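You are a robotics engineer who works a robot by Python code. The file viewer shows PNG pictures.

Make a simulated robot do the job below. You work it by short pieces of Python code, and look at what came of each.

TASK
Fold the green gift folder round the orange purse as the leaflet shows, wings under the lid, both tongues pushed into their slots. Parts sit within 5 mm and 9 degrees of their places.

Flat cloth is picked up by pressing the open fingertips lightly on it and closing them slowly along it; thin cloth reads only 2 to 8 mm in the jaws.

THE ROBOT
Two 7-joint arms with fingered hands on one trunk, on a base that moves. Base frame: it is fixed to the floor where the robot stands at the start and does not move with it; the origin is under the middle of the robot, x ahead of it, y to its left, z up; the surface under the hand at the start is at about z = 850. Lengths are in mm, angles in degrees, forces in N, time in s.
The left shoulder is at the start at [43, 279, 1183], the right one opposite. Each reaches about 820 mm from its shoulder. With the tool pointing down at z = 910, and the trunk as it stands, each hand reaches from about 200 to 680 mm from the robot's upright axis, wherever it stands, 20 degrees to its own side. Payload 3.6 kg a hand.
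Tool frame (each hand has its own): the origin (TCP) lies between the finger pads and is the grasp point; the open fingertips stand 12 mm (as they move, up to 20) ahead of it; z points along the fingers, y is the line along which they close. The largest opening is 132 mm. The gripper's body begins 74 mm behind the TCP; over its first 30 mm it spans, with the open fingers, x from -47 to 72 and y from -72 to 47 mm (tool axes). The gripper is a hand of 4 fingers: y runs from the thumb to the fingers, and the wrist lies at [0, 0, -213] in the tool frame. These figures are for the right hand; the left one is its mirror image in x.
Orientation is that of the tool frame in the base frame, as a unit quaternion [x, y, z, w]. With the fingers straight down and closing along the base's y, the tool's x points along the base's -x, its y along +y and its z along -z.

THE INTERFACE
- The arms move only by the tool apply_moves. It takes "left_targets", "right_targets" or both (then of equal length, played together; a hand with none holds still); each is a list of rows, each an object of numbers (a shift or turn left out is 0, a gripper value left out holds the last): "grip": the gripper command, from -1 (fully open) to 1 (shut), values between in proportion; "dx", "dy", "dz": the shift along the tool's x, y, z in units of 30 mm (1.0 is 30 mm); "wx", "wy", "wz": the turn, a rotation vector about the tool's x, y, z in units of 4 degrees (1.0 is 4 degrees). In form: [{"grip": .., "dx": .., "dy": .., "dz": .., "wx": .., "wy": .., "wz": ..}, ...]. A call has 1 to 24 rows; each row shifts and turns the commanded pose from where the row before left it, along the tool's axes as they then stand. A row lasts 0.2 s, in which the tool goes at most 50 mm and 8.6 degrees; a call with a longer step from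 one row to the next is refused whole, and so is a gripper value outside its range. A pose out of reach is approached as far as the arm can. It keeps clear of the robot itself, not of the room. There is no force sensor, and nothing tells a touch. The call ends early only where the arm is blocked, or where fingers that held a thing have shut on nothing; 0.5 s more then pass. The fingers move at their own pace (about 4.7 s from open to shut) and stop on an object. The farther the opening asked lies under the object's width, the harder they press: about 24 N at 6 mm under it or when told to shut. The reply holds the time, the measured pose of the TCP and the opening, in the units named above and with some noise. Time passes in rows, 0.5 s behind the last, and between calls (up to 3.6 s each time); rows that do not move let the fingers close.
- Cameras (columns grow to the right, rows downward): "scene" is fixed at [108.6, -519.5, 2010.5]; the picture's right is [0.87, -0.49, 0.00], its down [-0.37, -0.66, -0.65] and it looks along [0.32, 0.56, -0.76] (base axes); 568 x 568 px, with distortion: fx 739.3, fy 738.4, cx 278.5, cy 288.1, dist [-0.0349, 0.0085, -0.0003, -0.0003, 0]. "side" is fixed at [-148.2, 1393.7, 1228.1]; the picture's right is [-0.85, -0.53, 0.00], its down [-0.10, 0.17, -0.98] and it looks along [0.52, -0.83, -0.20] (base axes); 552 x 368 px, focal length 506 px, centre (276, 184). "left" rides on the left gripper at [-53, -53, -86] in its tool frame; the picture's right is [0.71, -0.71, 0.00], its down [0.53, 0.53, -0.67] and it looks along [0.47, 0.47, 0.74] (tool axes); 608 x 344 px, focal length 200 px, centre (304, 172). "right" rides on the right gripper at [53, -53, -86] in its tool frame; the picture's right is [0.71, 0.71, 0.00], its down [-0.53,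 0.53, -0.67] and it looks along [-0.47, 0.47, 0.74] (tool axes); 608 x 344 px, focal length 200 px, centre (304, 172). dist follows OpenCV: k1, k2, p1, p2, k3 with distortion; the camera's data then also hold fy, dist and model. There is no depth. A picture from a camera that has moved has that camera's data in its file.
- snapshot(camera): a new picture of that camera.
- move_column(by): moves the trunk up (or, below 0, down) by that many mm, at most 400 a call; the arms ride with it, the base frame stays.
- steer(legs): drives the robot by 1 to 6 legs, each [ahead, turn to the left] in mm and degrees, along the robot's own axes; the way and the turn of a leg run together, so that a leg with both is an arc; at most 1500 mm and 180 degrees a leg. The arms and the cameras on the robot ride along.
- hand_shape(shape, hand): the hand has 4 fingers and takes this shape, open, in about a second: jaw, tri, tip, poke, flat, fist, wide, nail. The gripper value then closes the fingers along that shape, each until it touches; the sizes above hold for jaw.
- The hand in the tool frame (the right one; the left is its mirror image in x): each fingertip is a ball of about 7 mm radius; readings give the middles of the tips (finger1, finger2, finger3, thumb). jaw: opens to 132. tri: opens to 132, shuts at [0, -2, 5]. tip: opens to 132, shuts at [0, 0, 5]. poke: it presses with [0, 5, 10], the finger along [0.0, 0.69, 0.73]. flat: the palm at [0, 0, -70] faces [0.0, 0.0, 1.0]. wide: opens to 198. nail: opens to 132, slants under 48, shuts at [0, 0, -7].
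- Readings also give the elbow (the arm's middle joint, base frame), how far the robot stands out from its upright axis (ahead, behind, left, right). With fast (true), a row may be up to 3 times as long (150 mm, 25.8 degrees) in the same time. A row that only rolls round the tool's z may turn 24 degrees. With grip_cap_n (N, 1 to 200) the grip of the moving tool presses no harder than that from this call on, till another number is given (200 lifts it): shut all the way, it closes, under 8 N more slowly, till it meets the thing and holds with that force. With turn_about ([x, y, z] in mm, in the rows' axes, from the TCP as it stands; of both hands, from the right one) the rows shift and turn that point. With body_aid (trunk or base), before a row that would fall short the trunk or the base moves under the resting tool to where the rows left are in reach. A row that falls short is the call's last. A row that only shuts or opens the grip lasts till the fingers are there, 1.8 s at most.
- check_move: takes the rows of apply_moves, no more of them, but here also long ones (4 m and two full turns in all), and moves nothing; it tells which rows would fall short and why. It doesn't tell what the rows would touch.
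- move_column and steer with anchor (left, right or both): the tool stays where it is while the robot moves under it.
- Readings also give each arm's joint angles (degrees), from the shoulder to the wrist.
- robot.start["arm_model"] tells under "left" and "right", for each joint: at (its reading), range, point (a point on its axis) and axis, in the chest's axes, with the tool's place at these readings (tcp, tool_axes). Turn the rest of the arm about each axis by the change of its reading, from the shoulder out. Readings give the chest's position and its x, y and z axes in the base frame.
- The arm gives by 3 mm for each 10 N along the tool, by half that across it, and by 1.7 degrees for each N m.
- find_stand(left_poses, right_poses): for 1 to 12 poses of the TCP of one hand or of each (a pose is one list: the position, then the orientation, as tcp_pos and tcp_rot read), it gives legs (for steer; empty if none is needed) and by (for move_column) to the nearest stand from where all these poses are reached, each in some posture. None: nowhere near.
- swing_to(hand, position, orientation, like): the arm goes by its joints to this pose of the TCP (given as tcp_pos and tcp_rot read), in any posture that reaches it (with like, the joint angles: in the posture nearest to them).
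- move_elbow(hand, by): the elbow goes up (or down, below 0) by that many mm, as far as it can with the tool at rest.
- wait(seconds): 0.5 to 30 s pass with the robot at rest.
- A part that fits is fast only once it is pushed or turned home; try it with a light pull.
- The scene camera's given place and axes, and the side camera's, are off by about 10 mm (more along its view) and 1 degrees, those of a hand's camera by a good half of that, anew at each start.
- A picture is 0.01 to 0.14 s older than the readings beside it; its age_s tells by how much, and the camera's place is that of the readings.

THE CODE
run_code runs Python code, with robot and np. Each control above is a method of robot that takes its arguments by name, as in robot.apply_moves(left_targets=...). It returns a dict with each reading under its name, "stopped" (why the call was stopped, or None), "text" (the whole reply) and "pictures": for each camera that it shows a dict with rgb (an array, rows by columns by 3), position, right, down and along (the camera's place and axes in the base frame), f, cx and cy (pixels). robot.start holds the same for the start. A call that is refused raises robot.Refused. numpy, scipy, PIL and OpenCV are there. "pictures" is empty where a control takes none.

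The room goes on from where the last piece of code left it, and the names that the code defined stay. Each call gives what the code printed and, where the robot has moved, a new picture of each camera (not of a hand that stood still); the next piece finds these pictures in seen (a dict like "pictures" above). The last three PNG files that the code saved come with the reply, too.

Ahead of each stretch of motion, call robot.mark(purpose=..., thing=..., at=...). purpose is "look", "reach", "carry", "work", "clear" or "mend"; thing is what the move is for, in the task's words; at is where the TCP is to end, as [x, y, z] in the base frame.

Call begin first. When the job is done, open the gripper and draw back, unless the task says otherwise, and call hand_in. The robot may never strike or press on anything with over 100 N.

Request:
begin()

```text
The code runs in /workdir/runs/start0.
t: 0.0
left_tcp_pos: [386.8, 425.1, 1156.9]
left_tcp_rot: [0.0, 1.0, 0.0, 0.0]
left_gripper_width: 131.8
left_shape: jaw
left_fingertips: [[-72.4, 0.2, 4.3], [0.5, 73.7, 5.2], [73.5, -0.6, 4.7], [0.0, -73.0, 5.1]]
left_joint angles: [67.1, 87.2, -33.2, 103.4, -74.0, 115.2, -52.1]
left_elbow: [164.4, 561.8, 1243.2]
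right_tcp_pos: [417.0, 41.8, 1098.4]
right_tcp_rot: [0.001, 1.0, 0.0, -0.001]
right_gripper_width: 132.2
right_shape: jaw
right_fingertips: [[72.4, 0.7, 4.8], [0.6, 72.1, 4.6], [-71.8, 0.2, 4.4], [0.3, -72.1, 4.3]]
right_joint angles: [91.3, 10.7, -46.7, 77.9, 82.1, -115.2, -7.7]
right_elbow: [354.6, -215.7, 1194.6]
trunk travel left (down, up): [-448.0, 227.0]
robot x, y, heading: [-1.0, 2.9, 0.2]
stands out: [497.0, 254.0, 627.0, 349.0]
chest position: [6.2, -0.4, 1171.5]
chest axes: [[0.9998, 0.0, -0.0222], [0.0, 1.0, -0.0001], [0.0222, 0.0001, 0.9998]]
at 0 s; pictures: scene, right, left, side
```

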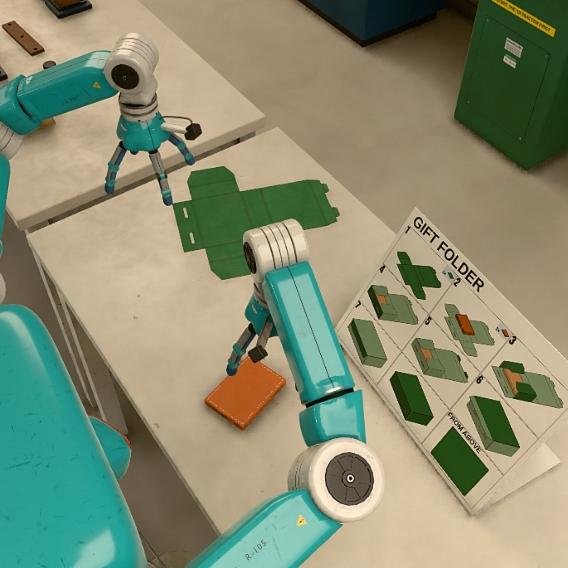

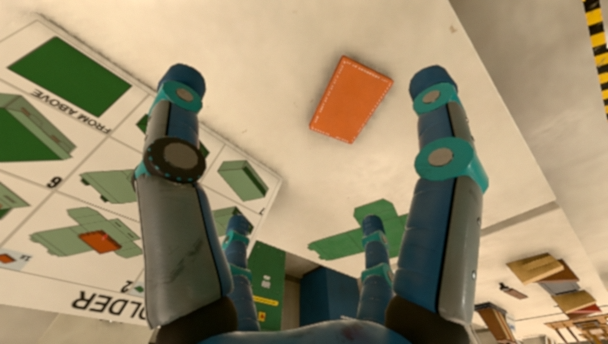

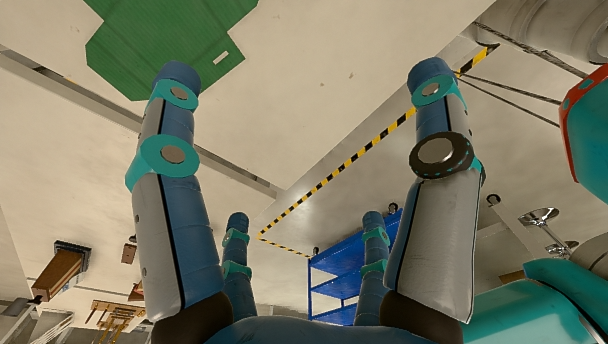

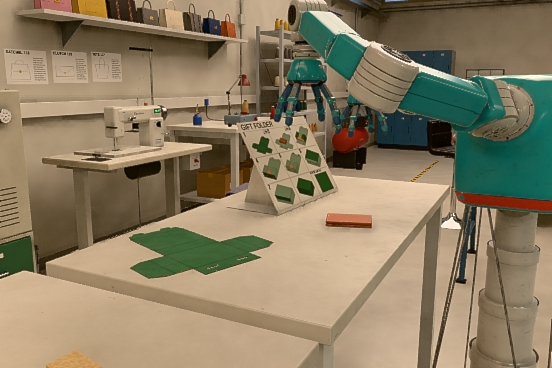

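```python
from PIL import Image
import cv2
S=robot.start
print(S.keys())
for k,p in S['pictures'].items():
    print(k,{a:(b if a!='rgb' else b.shape) for a,b in p.items()})
print(S['arm_model'])
def crop(p,box,sc,name):
    im=Image.fromarray(p['rgb'] if isinstance(p,dict) else p).crop(box)
    im=im.resize((int(im.width*sc),int(im.height*sc)),Image.LANCZOS); im.save(name)
crop(S['pictures']['scene'],(330,200,568,520),4,'a.png')
crop(S['pictures']['scene'],(160,150,360,300),6,'b.png')
crop(S['pictures']['right'],(0,0,304,344),4,'c.png')
```

```text
dict_keys(['stopped', 'text', 't', 'left_tcp_pos', 'left_tcp_rot', 'left_gripper_width', 'left_shape', 'left_fingertips', 'left_joint angles', 'left_elbow', 'right_tcp_pos', 'right_tcp_rot', 'right_gripper_width', 'right_shape', 'right_fingertips', 'right_joint angles', 'right_elbow', 'trunk travel left (down, up)', 'robot x, y, heading', 'stands out', 'chest position', 'chest axes', 'pictures', 'arm_model'])
scene {'position': array([ 108.6, -519.5, 2010.5]), 'right': array([ 0.8718, -0.4899,  0.    ]), 'down': array([-0.3733, -0.6644, -0.6475]), 'along': array([ 0.3172,  0.5645, -0.7621]), 'f': 739.3, 'cx': 278.5, 'cy': 288.1, 'fy': 738.4, 'dist': array([-0.0349,  0.0085, -0.0003, -0.0003,  0.    ]), 'model': 'radial', 'age_s': 0.03, 'rgb': (568, 568, 3)}
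right {'position': array([ 364.7,  -11.7, 1183.6]), 'right': array([-0.7065,  0.7077,  0.0009]), 'down': array([0.5272, 0.5254, 0.6679]), 'along': array([ 0.4721,  0.4724, -0.7443]), 'f': 199.7, 'cx': 304.0, 'cy': 172.0, 'age_s': 0.046, 'rgb': (344, 608, 3)}
left {'position': array([ 440.1,  372.4, 1243.9]), 'right': array([-0.7069, -0.7073,  0.0008]), 'down': array([-0.5251,  0.5255,  0.6693]), 'along': array([-0.4739,  0.4728, -0.7429]), 'f': 199.7, 'cx': 304.0, 'cy': 172.0, 'age_s': 0.039, 'rgb': (344, 608, 3)}
side {'position': array([-148.2, 1393.7, 1228.1]), 'right': array([-0.8498, -0.527 ,  0.    ]), 'down': array([-0.1046,  0.1687, -0.9801]), 'along': array([ 0.5165, -0.8329, -0.1985]), 'f': 505.5, 'cx': 276.0, 'cy': 184.0, 'age_s': 0.026, 'rgb': (368, 552, 3)}
{'left': {'at': [67.06, 87.21, -33.15, 103.43, -73.98, 115.24, -52.12], 'range': [[-66.0, 170.0], [-23.0, 147.0], [-147.0, 147.0], [2.0, 144.0], [-164.0, 164.0], [-115.0, 115.0], [-172.0, 172.0]], 'point': [[19.0, 214.5, 1.5], [37.5, 278.9, 13.2], [66.9, 366.6, 27.4], [158.9, 561.2, 74.6], [238.1, 534.2, 123.0], [376.1, 425.5, 209.6], [377.3, 425.5, 154.6]], 'axis': [[0.0003, -0.9553, -0.2956], [0.389, -0.2722, 0.8801], [-0.3146, -0.9372, -0.1508], [0.5122, -0.0338, -0.8582], [-0.7043, 0.5554, -0.4422], [0.6139, 0.7893, 0.0136], [-0.0223, 0.0, 0.9998]], 'slides': [False, False, False, False, False, False, False], 'tcp': [380.8, 425.4, -3.3], 'tool_axes': [[-0.9998, -0.0001, -0.0223], [-0.0001, 1.0, 0.0], [0.0223, 0.0, -0.9998]]}, 'right': {'at': [91.34, 10.71, -46.66, 77.87, 82.11, -115.2, -7.67], 'range': [[-66.0, 170.0], [-23.0, 147.0], [-147.0, 147.0], [2.0, 144.0], [-164.0, 164.0], [-115.0, 115.0], [-172.0, 172.0]], 'point': [[19.0, -214.7, 1.5], [39.0, -276.6, 21.1], [132.0, -265.9, 20.2], [346.1, -214.8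, 30.8], [385.4, -134.4, 67.2], [407.4, 41.2, 151.1], [408.6, 41.2, 96.1]], 'axis': [[-0.0003, -0.9554, 0.2955], [0.0242, -0.2954, -0.9551], [0.9934, 0.1146, -0.0103], [0.0596, -0.4361, 0.8979], [0.1125, 0.8967, 0.4281], [0.9907, -0.1346, 0.0216], [0.0218, -0.0003, -0.9998]], 'slides': [False, False, False, False, False, False, False], 'tcp': [412.1, 41.2, -61.8], 'tool_axes': [[-0.9998, 0.0011, -0.0218], [0.0011, 1.0, -0.0002], [0.0218, -0.0003, -0.9998]]}}
at 0 s; pictures: a.png, b.png, c.png
```

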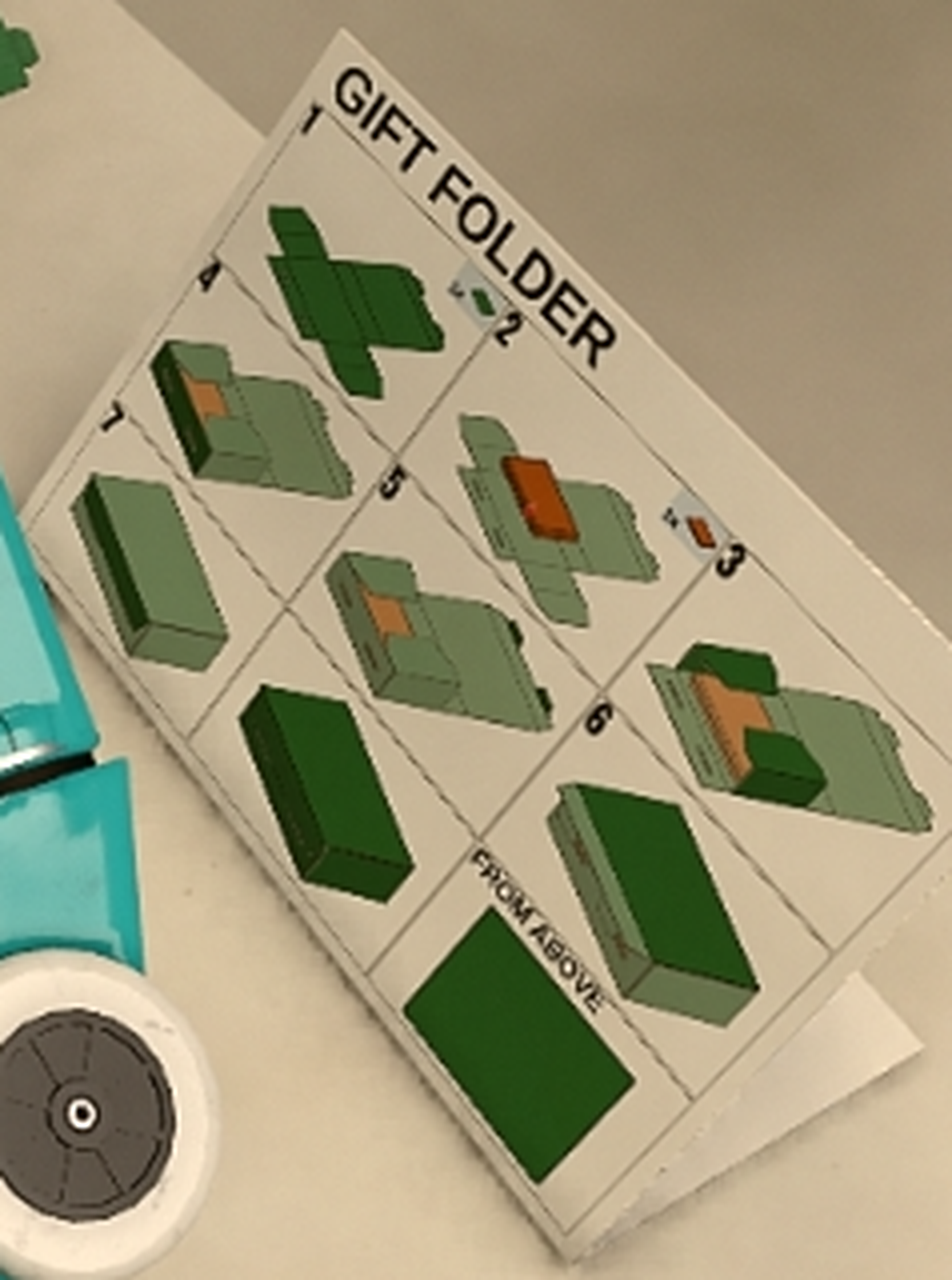

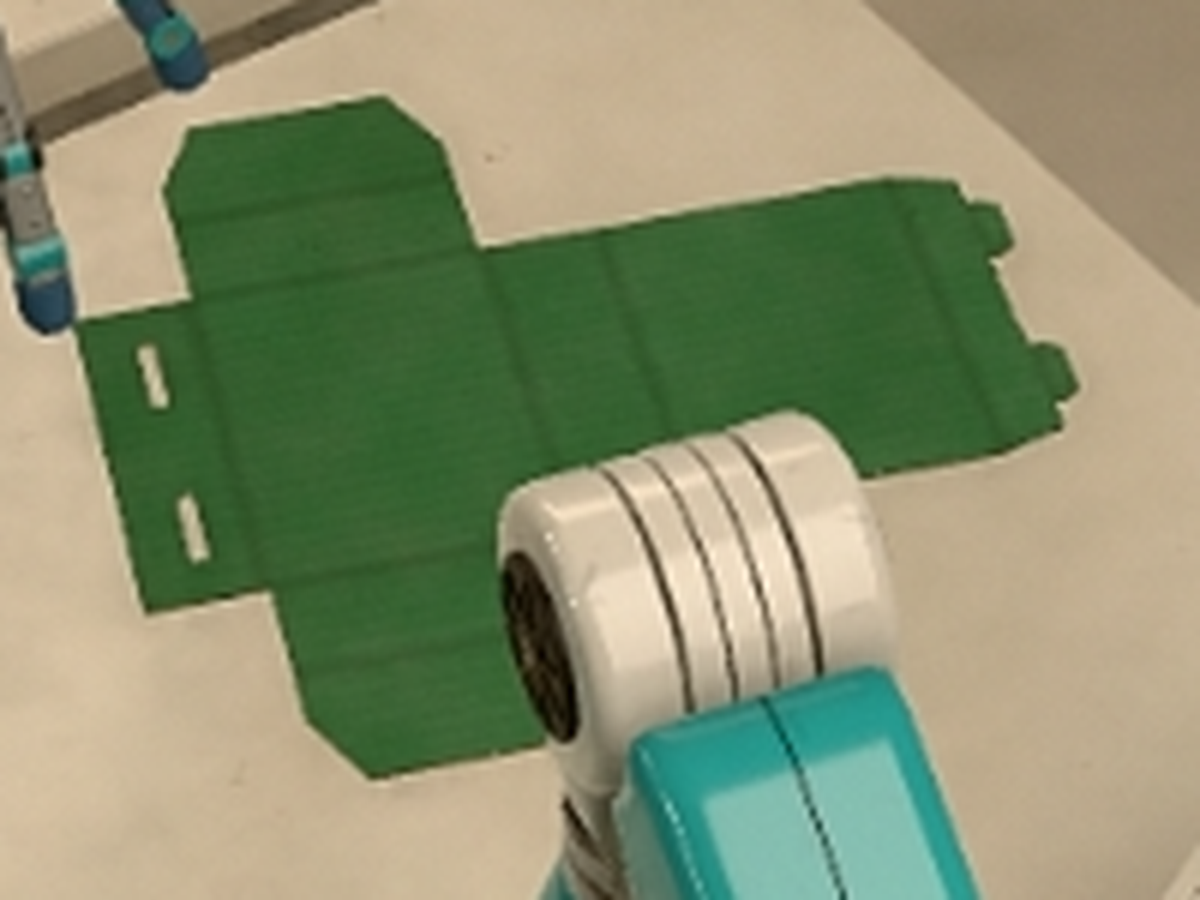

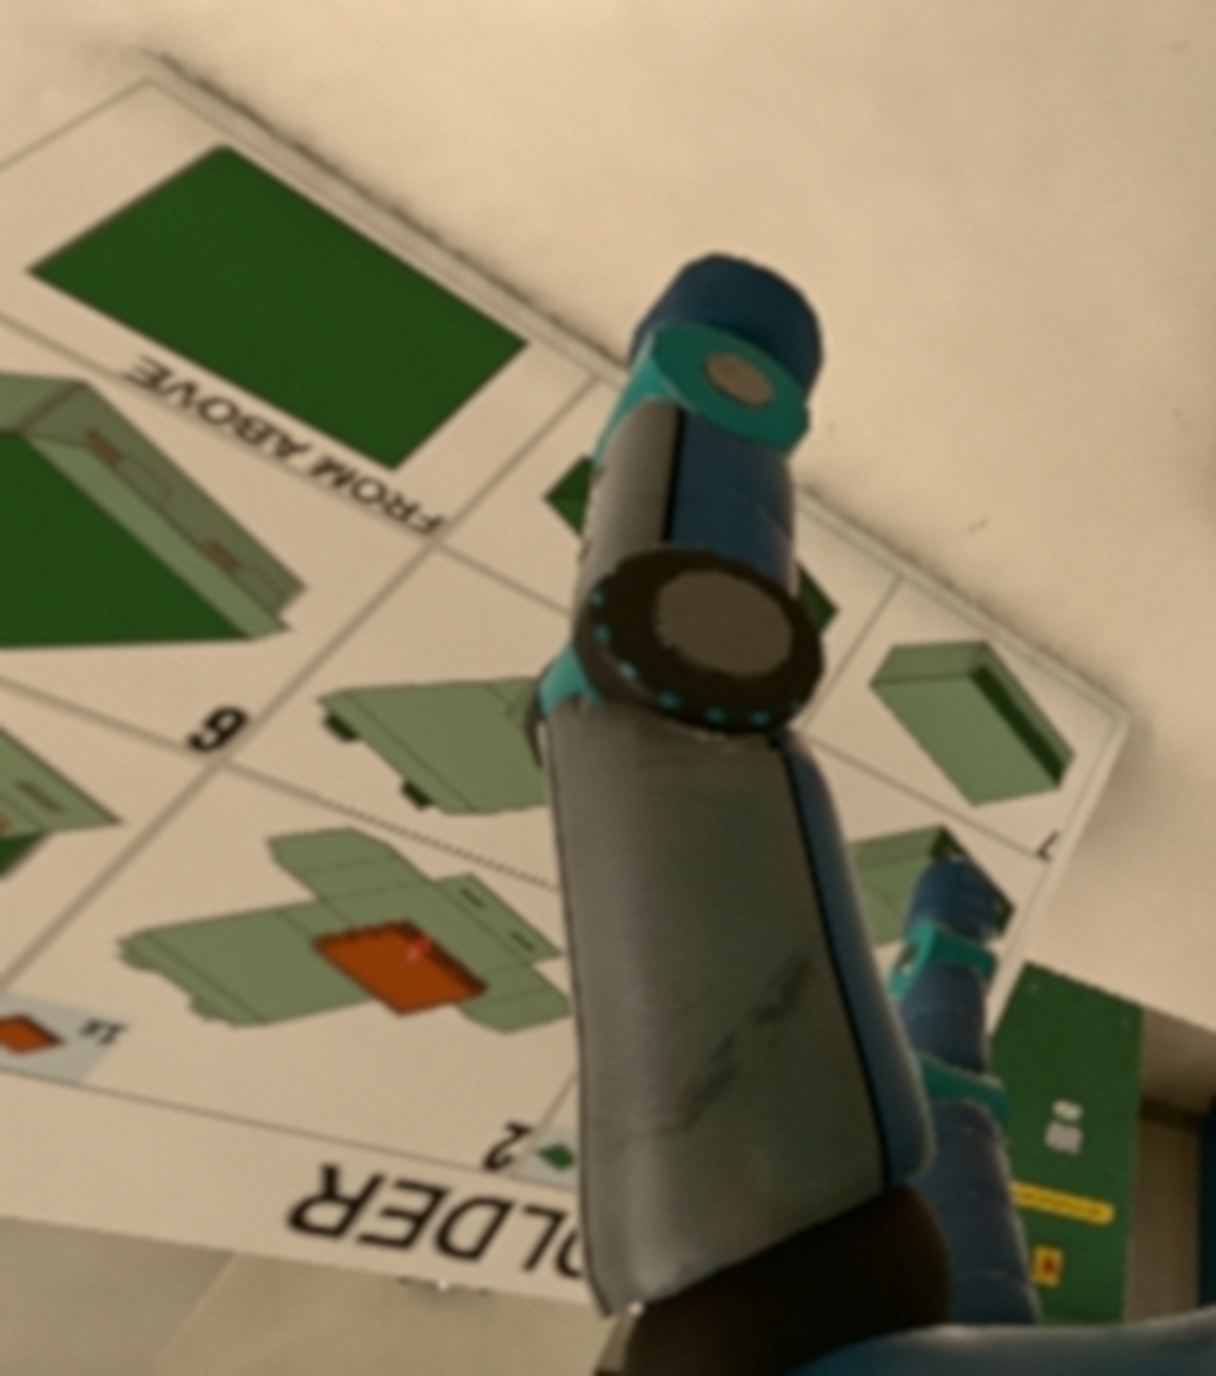

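```python
def snap(cam,n=1):
    acc=None
    for i in range(n):
        r=robot.snapshot(camera=cam); p=r['pictures'][cam]
        acc=p['rgb'].astype(float) if acc is None else acc+p['rgb']
    p=dict(p); p['rgb']=(acc/n).round().astype(np.uint8); p['t']=r.get('t'); return p
sc0=snap('scene',8); print(sc0['t'])
sd0=snap('side',8); l0=snap('left',4); r0=snap('right',4); print(r0['t'])
def proj(p,P):
    P=np.atleast_2d(np.asarray(P,float))-p['position']
    x=P@p['right'];y=P@p['down'];z=P@p['along']
    x=x/z;y=y/z
    if 'dist' in p:
        k1,k2,p1,p2,k3=p['dist']; r2=x*x+y*y
        d=1+k1*r2+k2*r2*r2+k3*r2**3
        x,y=x*d+2*p1*x*y+p2*(r2+2*x*x), y*d+p1*(r2+2*y*y)+2*p2*x*y
    return np.stack([p['cx']+p['f']*x,p['cy']+p.get('fy',p['f'])*y],-1)
def ray(p,uv):
    uv=np.atleast_2d(np.asarray(uv,float))
    K=np.array([[p['f'],0,p['cx']],[0,p.get('fy',p['f']),p['cy']],[0,0,1]])
    n=cv2.undistortPoints(uv.reshape(-1,1,2),K,np.array(p['dist']) if 'dist' in p else None).reshape(-1,2)
    d=n[:,:1]*p['right']+n[:,1:]*p['down']+p['along']
    return d/np.linalg.norm(d,axis=1,keepdims=True)
def onz(p,uv,z):
    d=ray(p,uv); t=(z-p['position'][2])/d[:,2]
    return p['position']+d*t[:,None]
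def top(p,x0,x1,y0,y1,z,s):
    # picture: up = +x, left = +y
    xs=np.arange(x1,x0,-1/s); ys=np.arange(y1,y0,-1/s)
    X,Y=np.meshgrid(xs,ys,indexing='ij')
    uv=proj(p,np.stack([X.ravel(),Y.ravel(),np.full(X.size,z)],1)).astype(np.float32)
    return cv2.remap(p['rgb'],uv[:,0].reshape(X.shape),uv[:,1].reshape(X.shape),cv2.INTER_CUBIC)
src=np.float32([[330+343/4,200+28/4],[330+952/4+6,200+650/4+6],[330+570/4,200+1262/4],[330+15/4,200+520/4]])
print(src)
src=np.float32([[330+325/4,200+105/4],[330+1010/4,200+770/4],[330+563/4,200+1232/4],[330+27/4,200+535/4]])
H=cv2.getPerspectiveTransform(src,np.float32([[30,30],[1430,30],[1430,1130],[30,1130]]))
Image.fromarray(cv2.warpPerspective(sc0['rgb'],H,(1460,1160),flags=cv2.INTER_CUBIC)).save('a.png')
Image.fromarray(top(sc0,200,950,-150,750,850,1.4)).save('b.png')
crop(sd0,(110,200,390,300),5,'c.png')
```

```text
None
None
[[415.75 207.  ]
 [574.   368.5 ]
 [472.5  515.5 ]
 [333.75 330.  ]]
at 0 s; pictures: a.png, b.png, c.png
```

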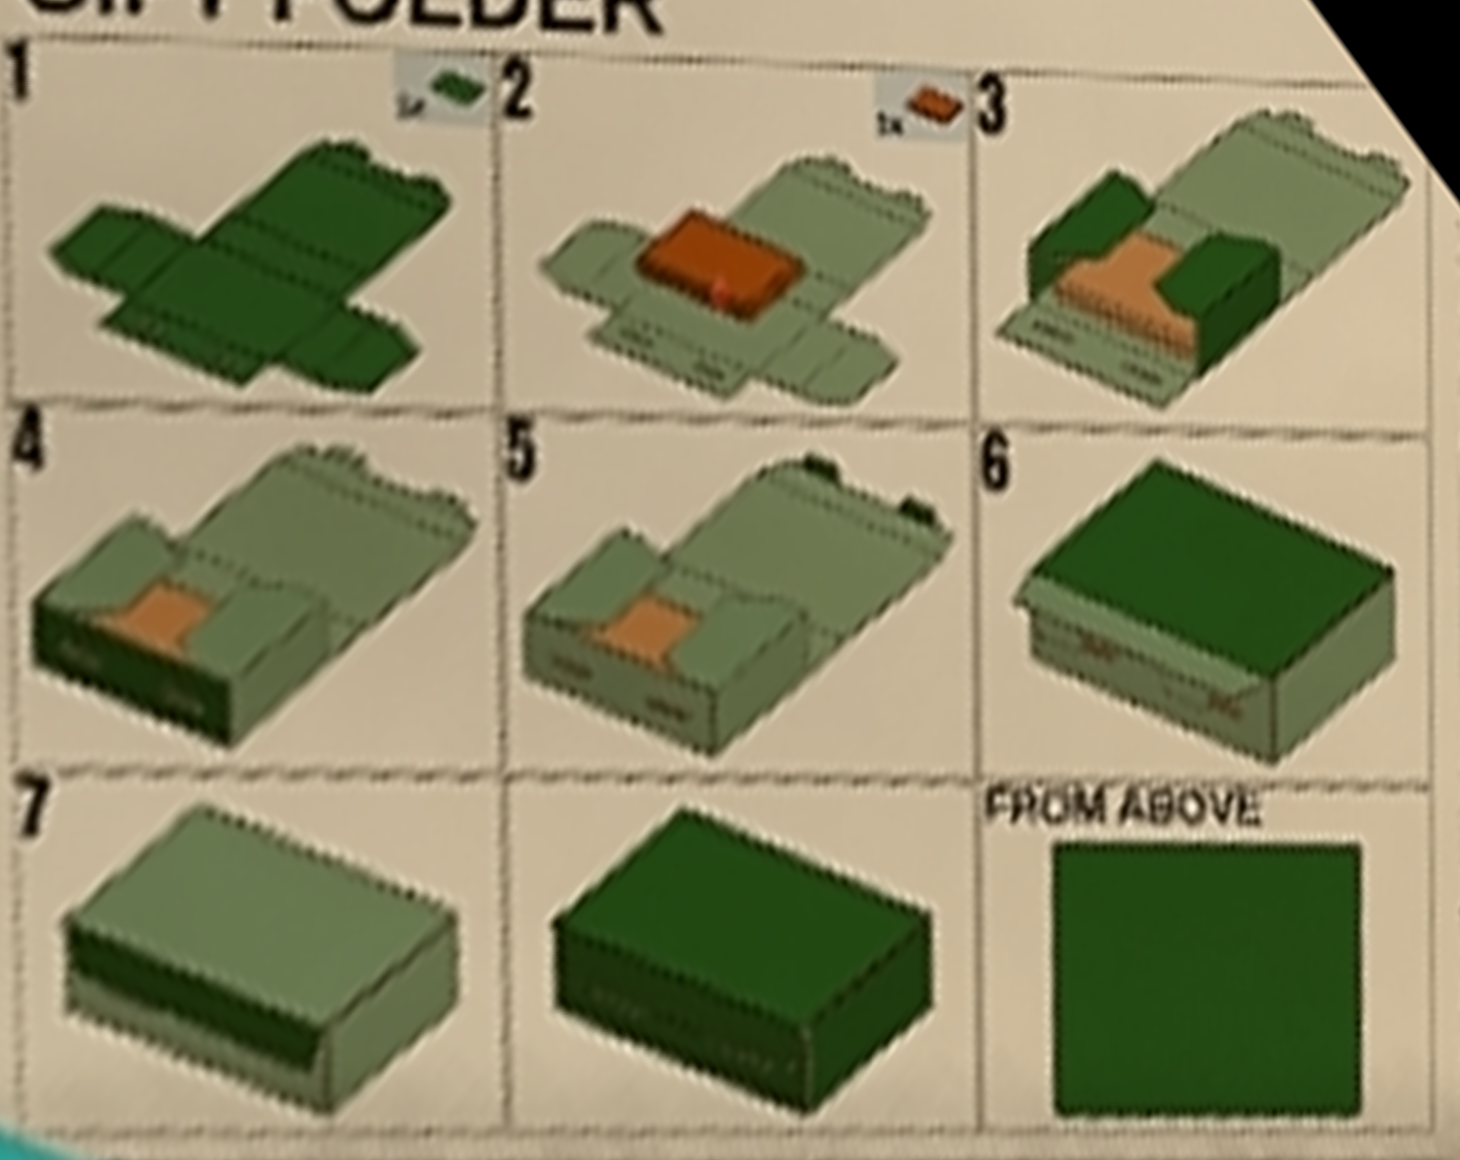

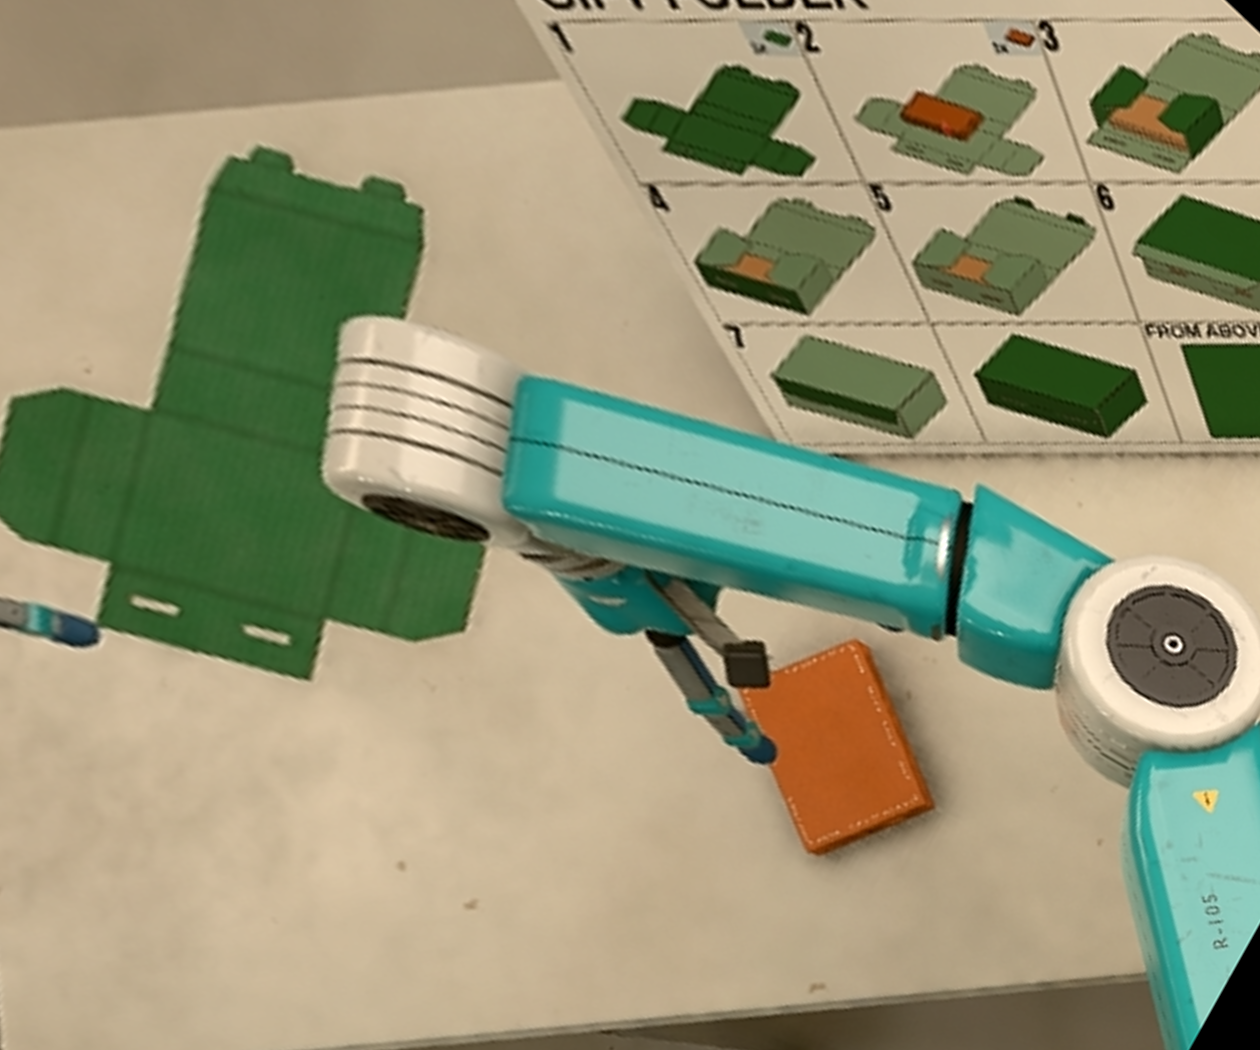

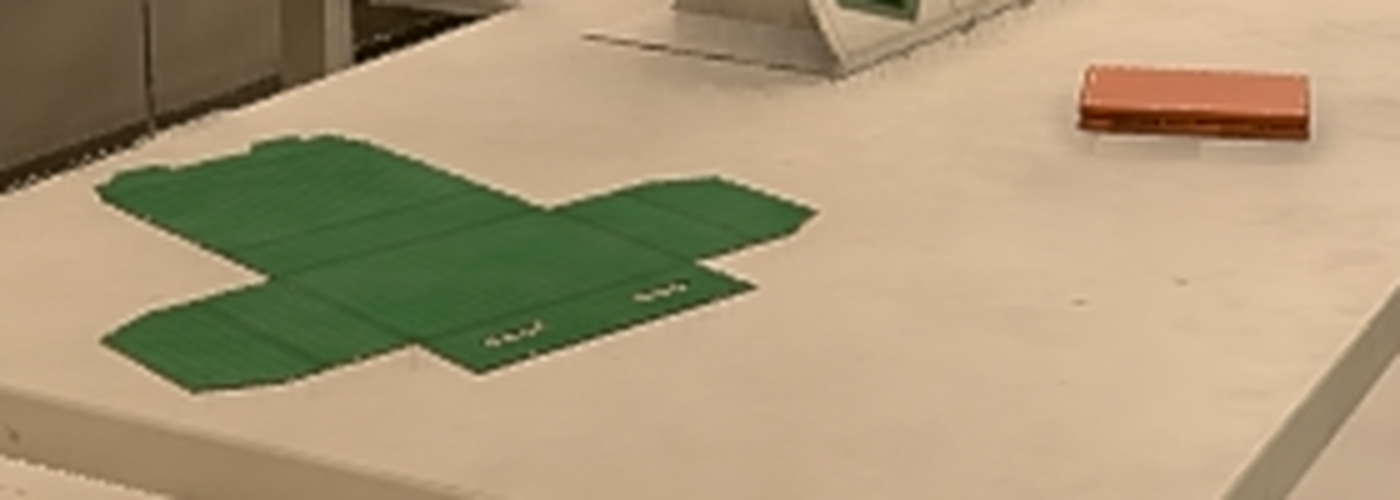

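```python
crop(l0,(70,0,280,130),7,'a.png')
crop(sd0,(120,215,285,290),9,'b.png')
crop(sd0,(260,50,400,145),10,'c.png')
```

```text
at 0 s; pictures: a.png, b.png, c.png
```

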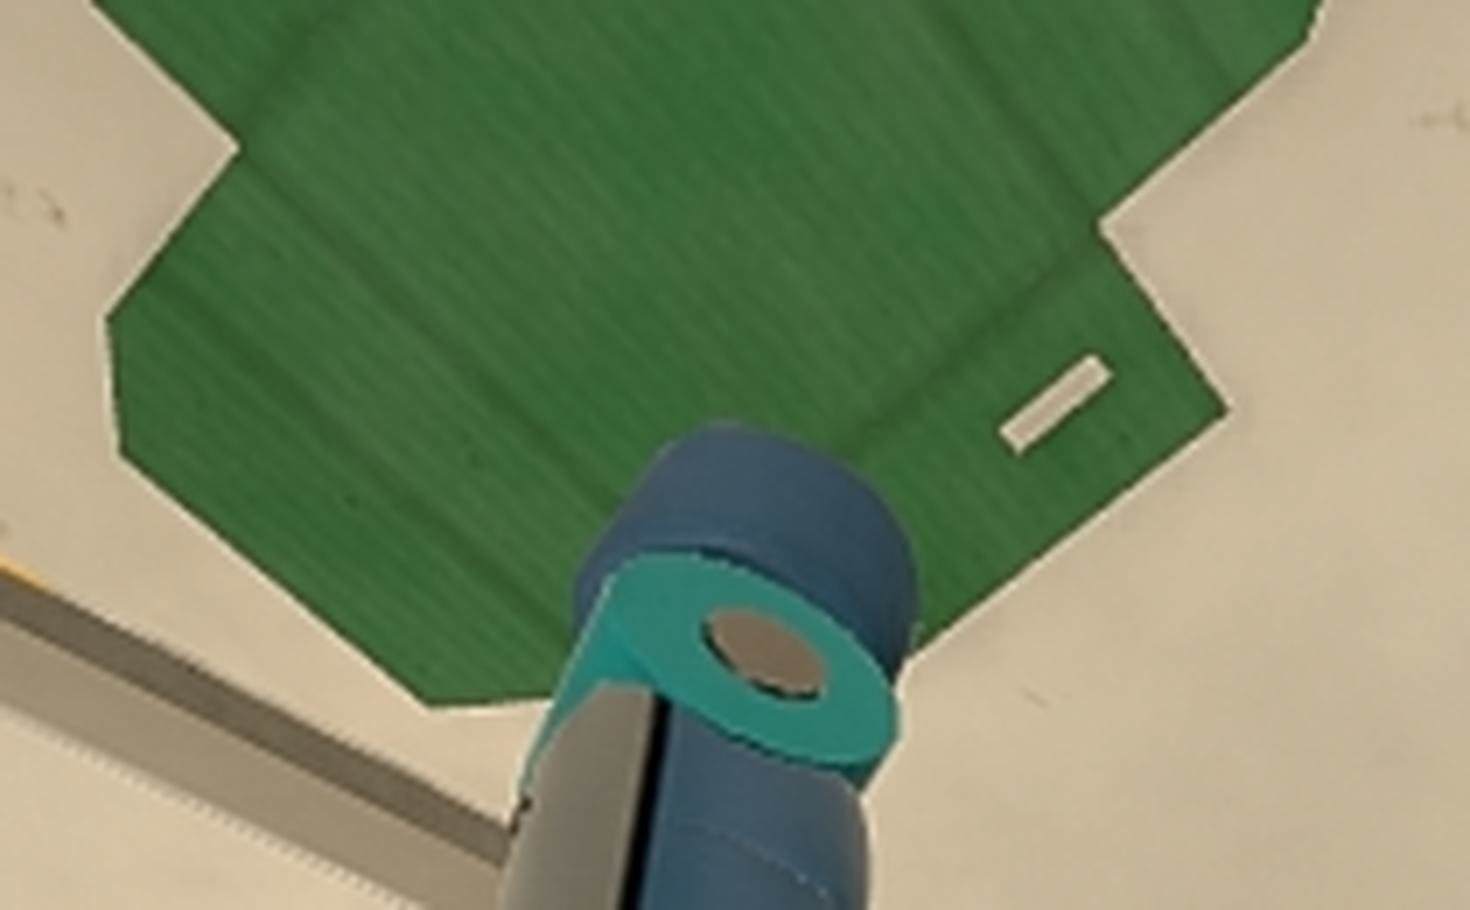

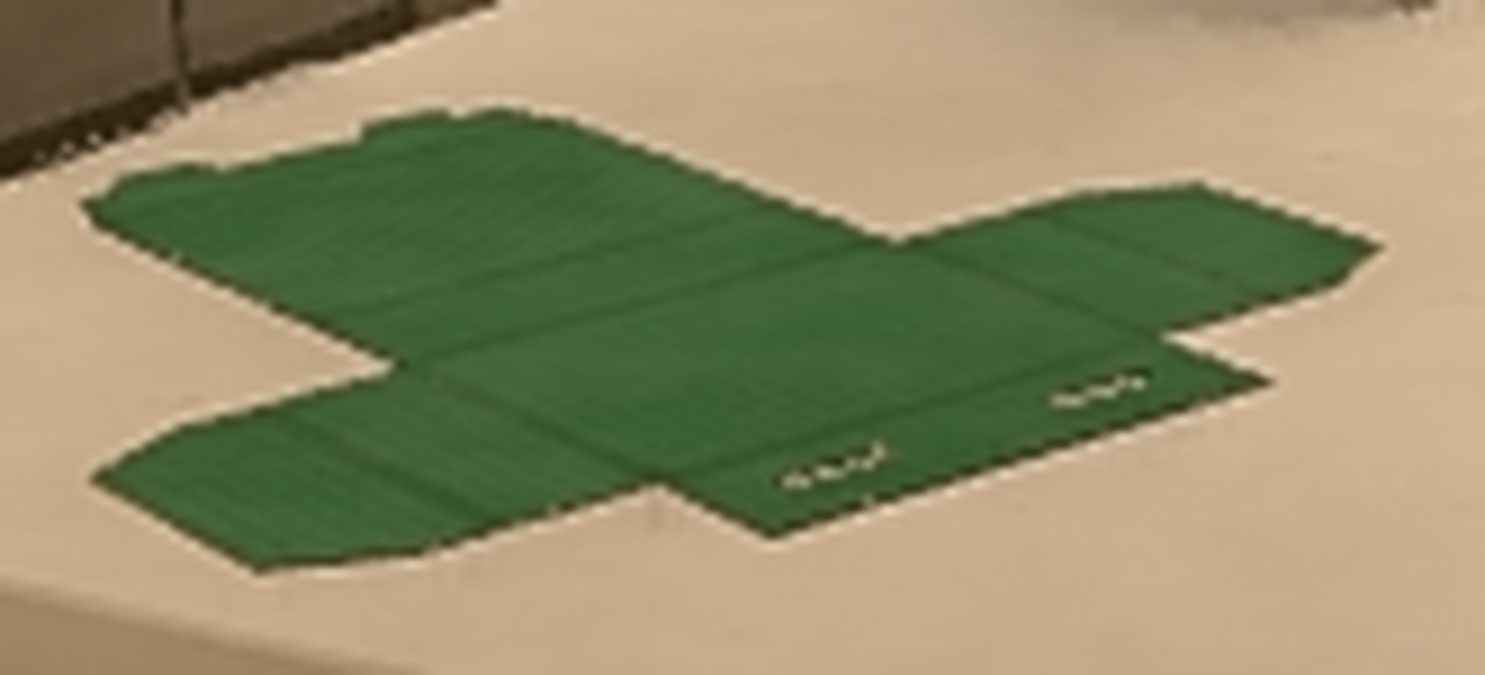

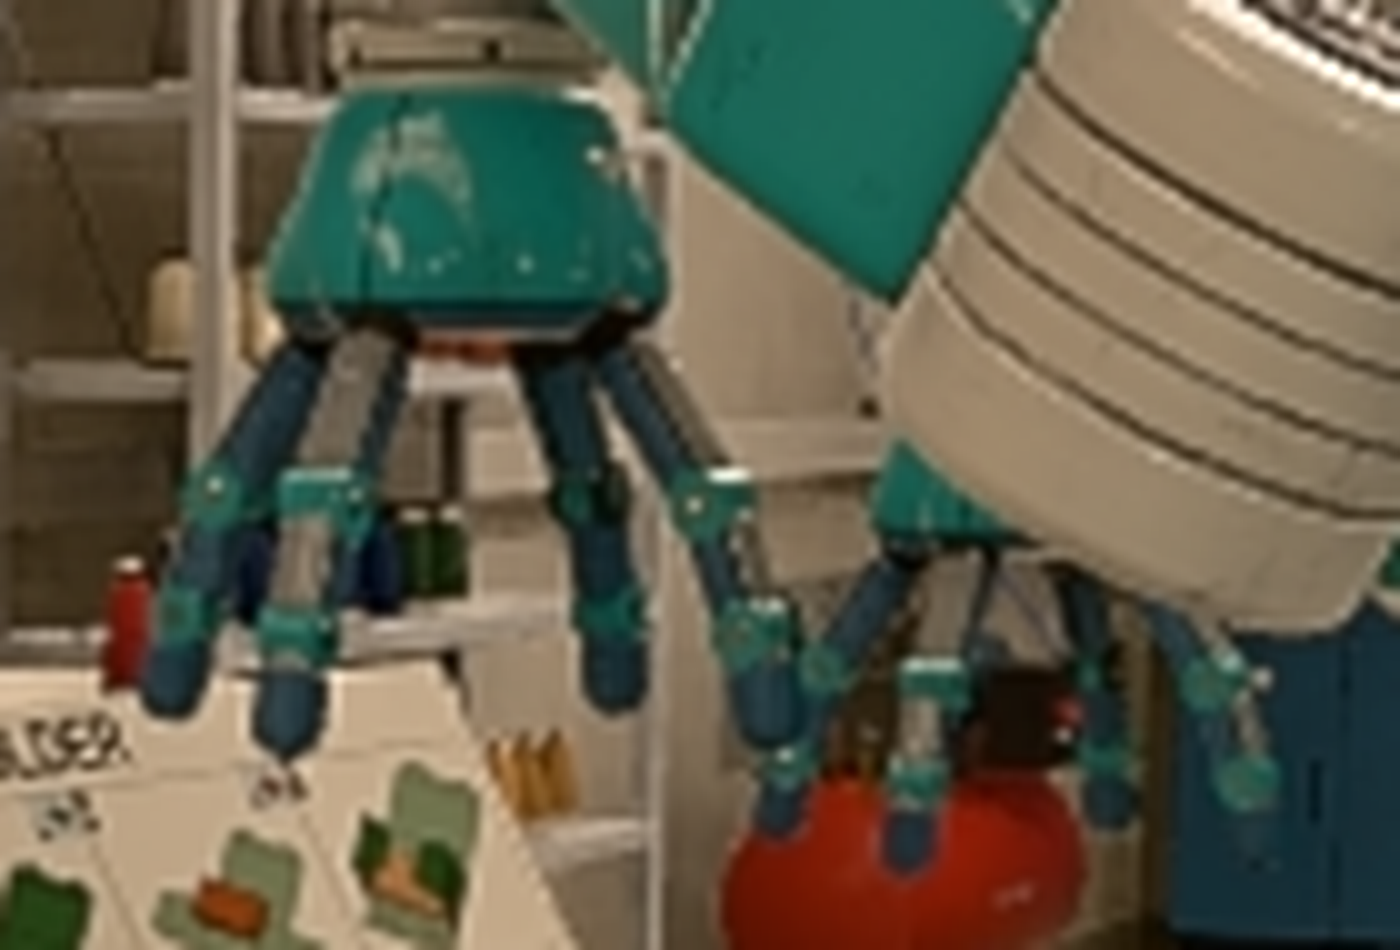

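```python
crop(sc0,(95,130,215,220),10,'a.png')
crop(sc0,(195,340,305,440),10,'b.png')
im=Image.new('RGB',(1400,1100))
crop(r0,(300,45,400,150),7,'t.png'); im.paste(Image.open('t.png'),(0,0))
crop(r0,(300,190,415,270),6,'t.png'); im.paste(Image.open('t.png'),(705,0))
crop(sd0,(315,205,385,235),12,'t.png'); im.paste(Image.open('t.png'),(0,740))
im.save('c.png')
```

```text
at 0 s; pictures: b.png, t.png, c.png
```

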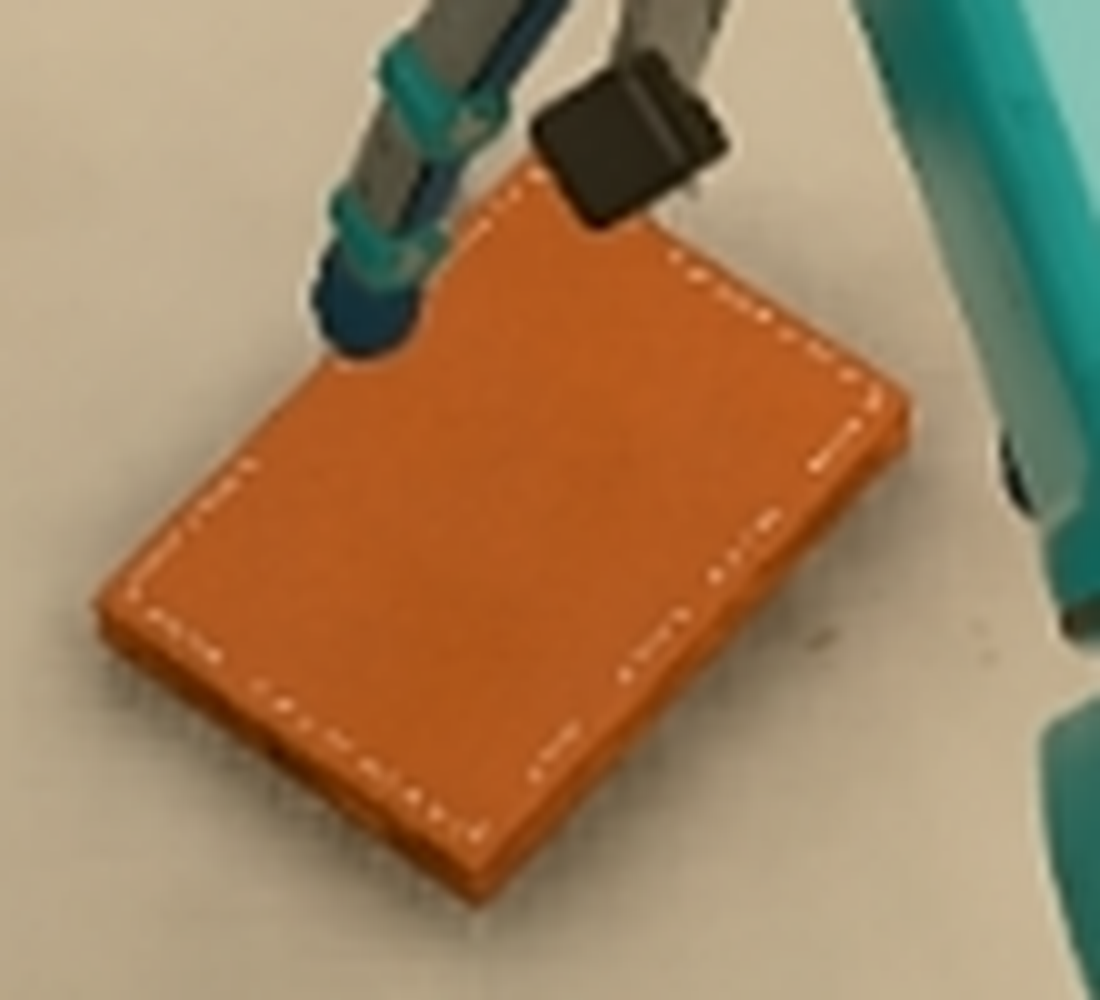

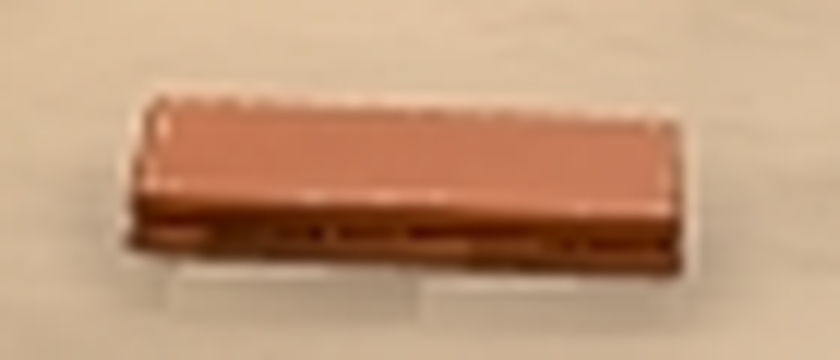

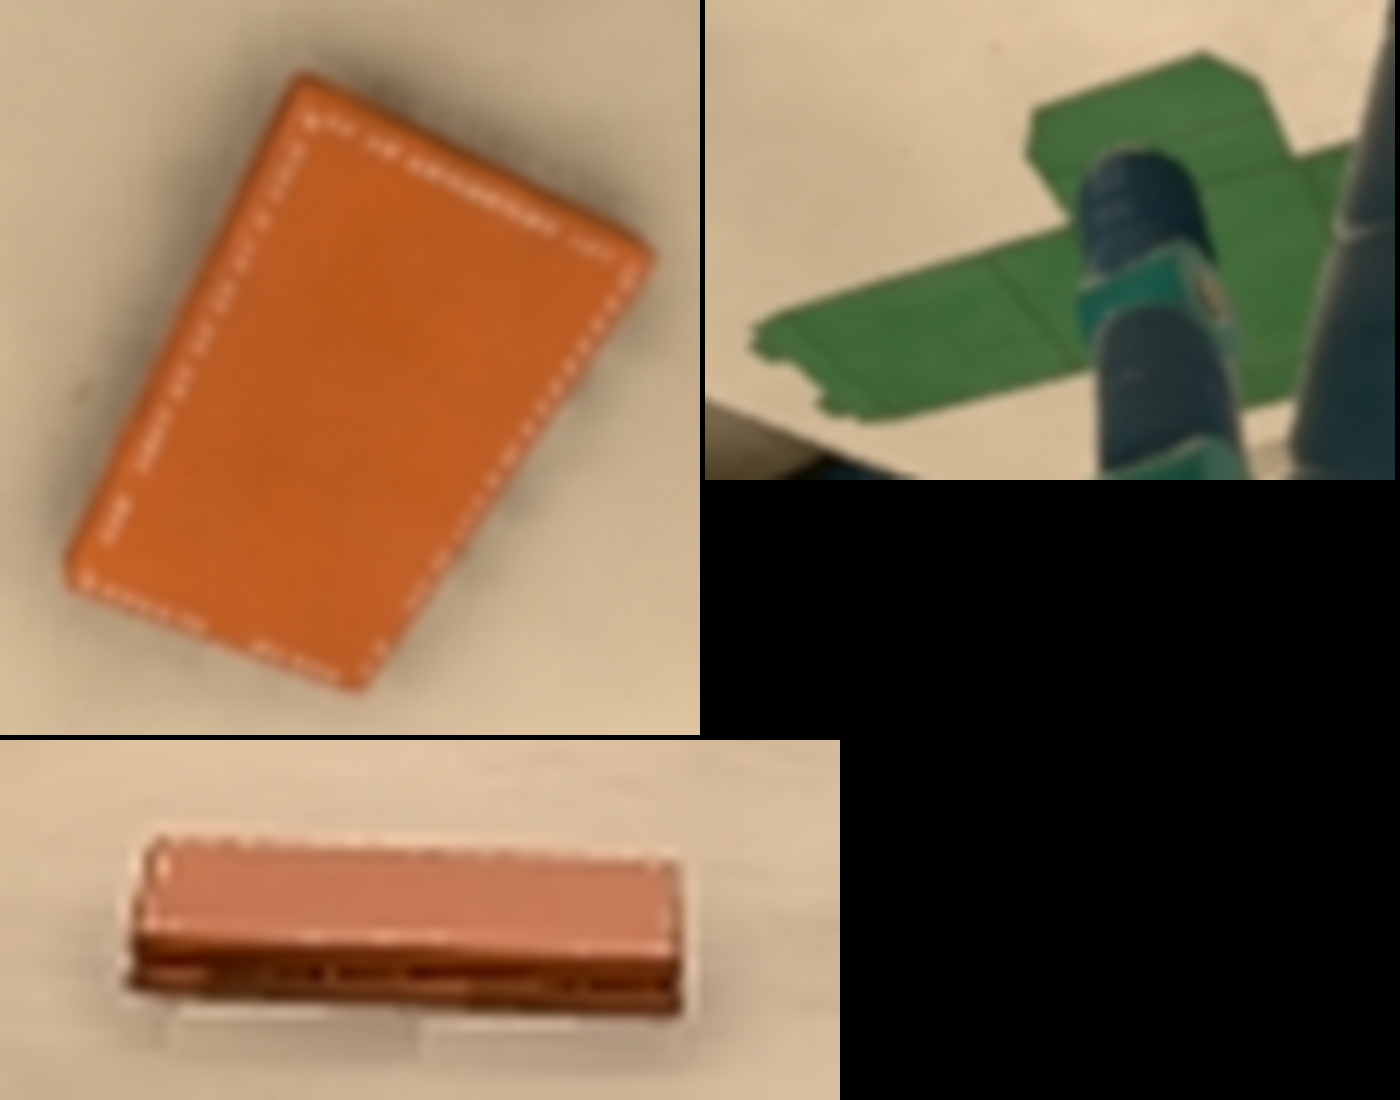

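View /workdir/runs/start0/a.png

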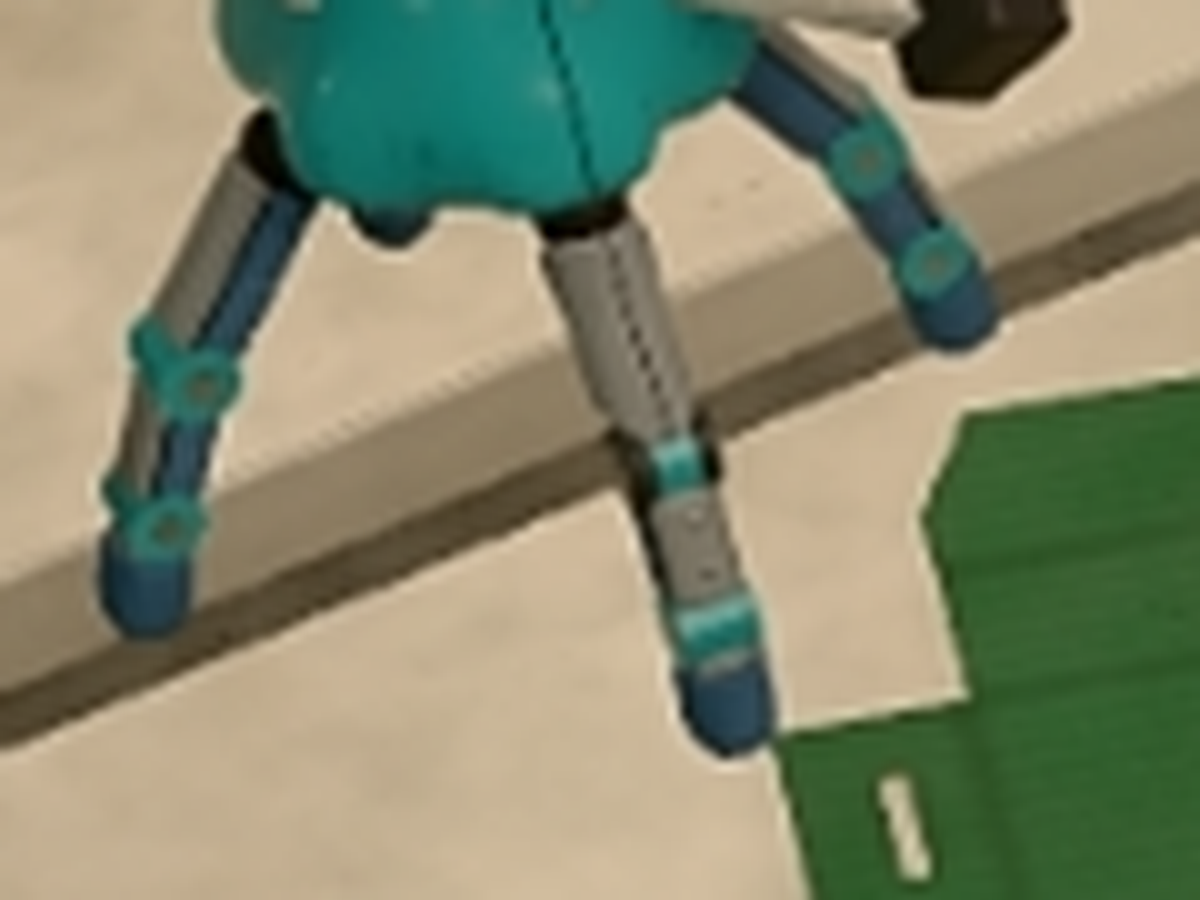

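```python
def cr(p,box,sc):
    im=Image.fromarray(p['rgb'] if isinstance(p,dict) else p).crop(box)
    return im.resize((int(im.width*sc),int(im.height*sc)),Image.LANCZOS)
def tile(ims,name,cols=2):
    w=max(i.width for i in ims);h=max(i.height for i in ims);rows=(len(ims)+cols-1)//cols
    o=Image.new('RGB',(w*min(cols,len(ims)),h*rows))
    for k,i in enumerate(ims): o.paste(i,(w*(k%cols),h*(k//cols)))
    o.save(name)
tile([cr(l0,(204,195,404,275),7),cr(r0,(204,195,404,275),7)],'a.png',1)
tile([cr(l0,(130,45,480,125),4),cr(r0,(130,45,480,125),4)],'b.png',1)
```

```text
at 0 s; pictures: a.png, b.png
```

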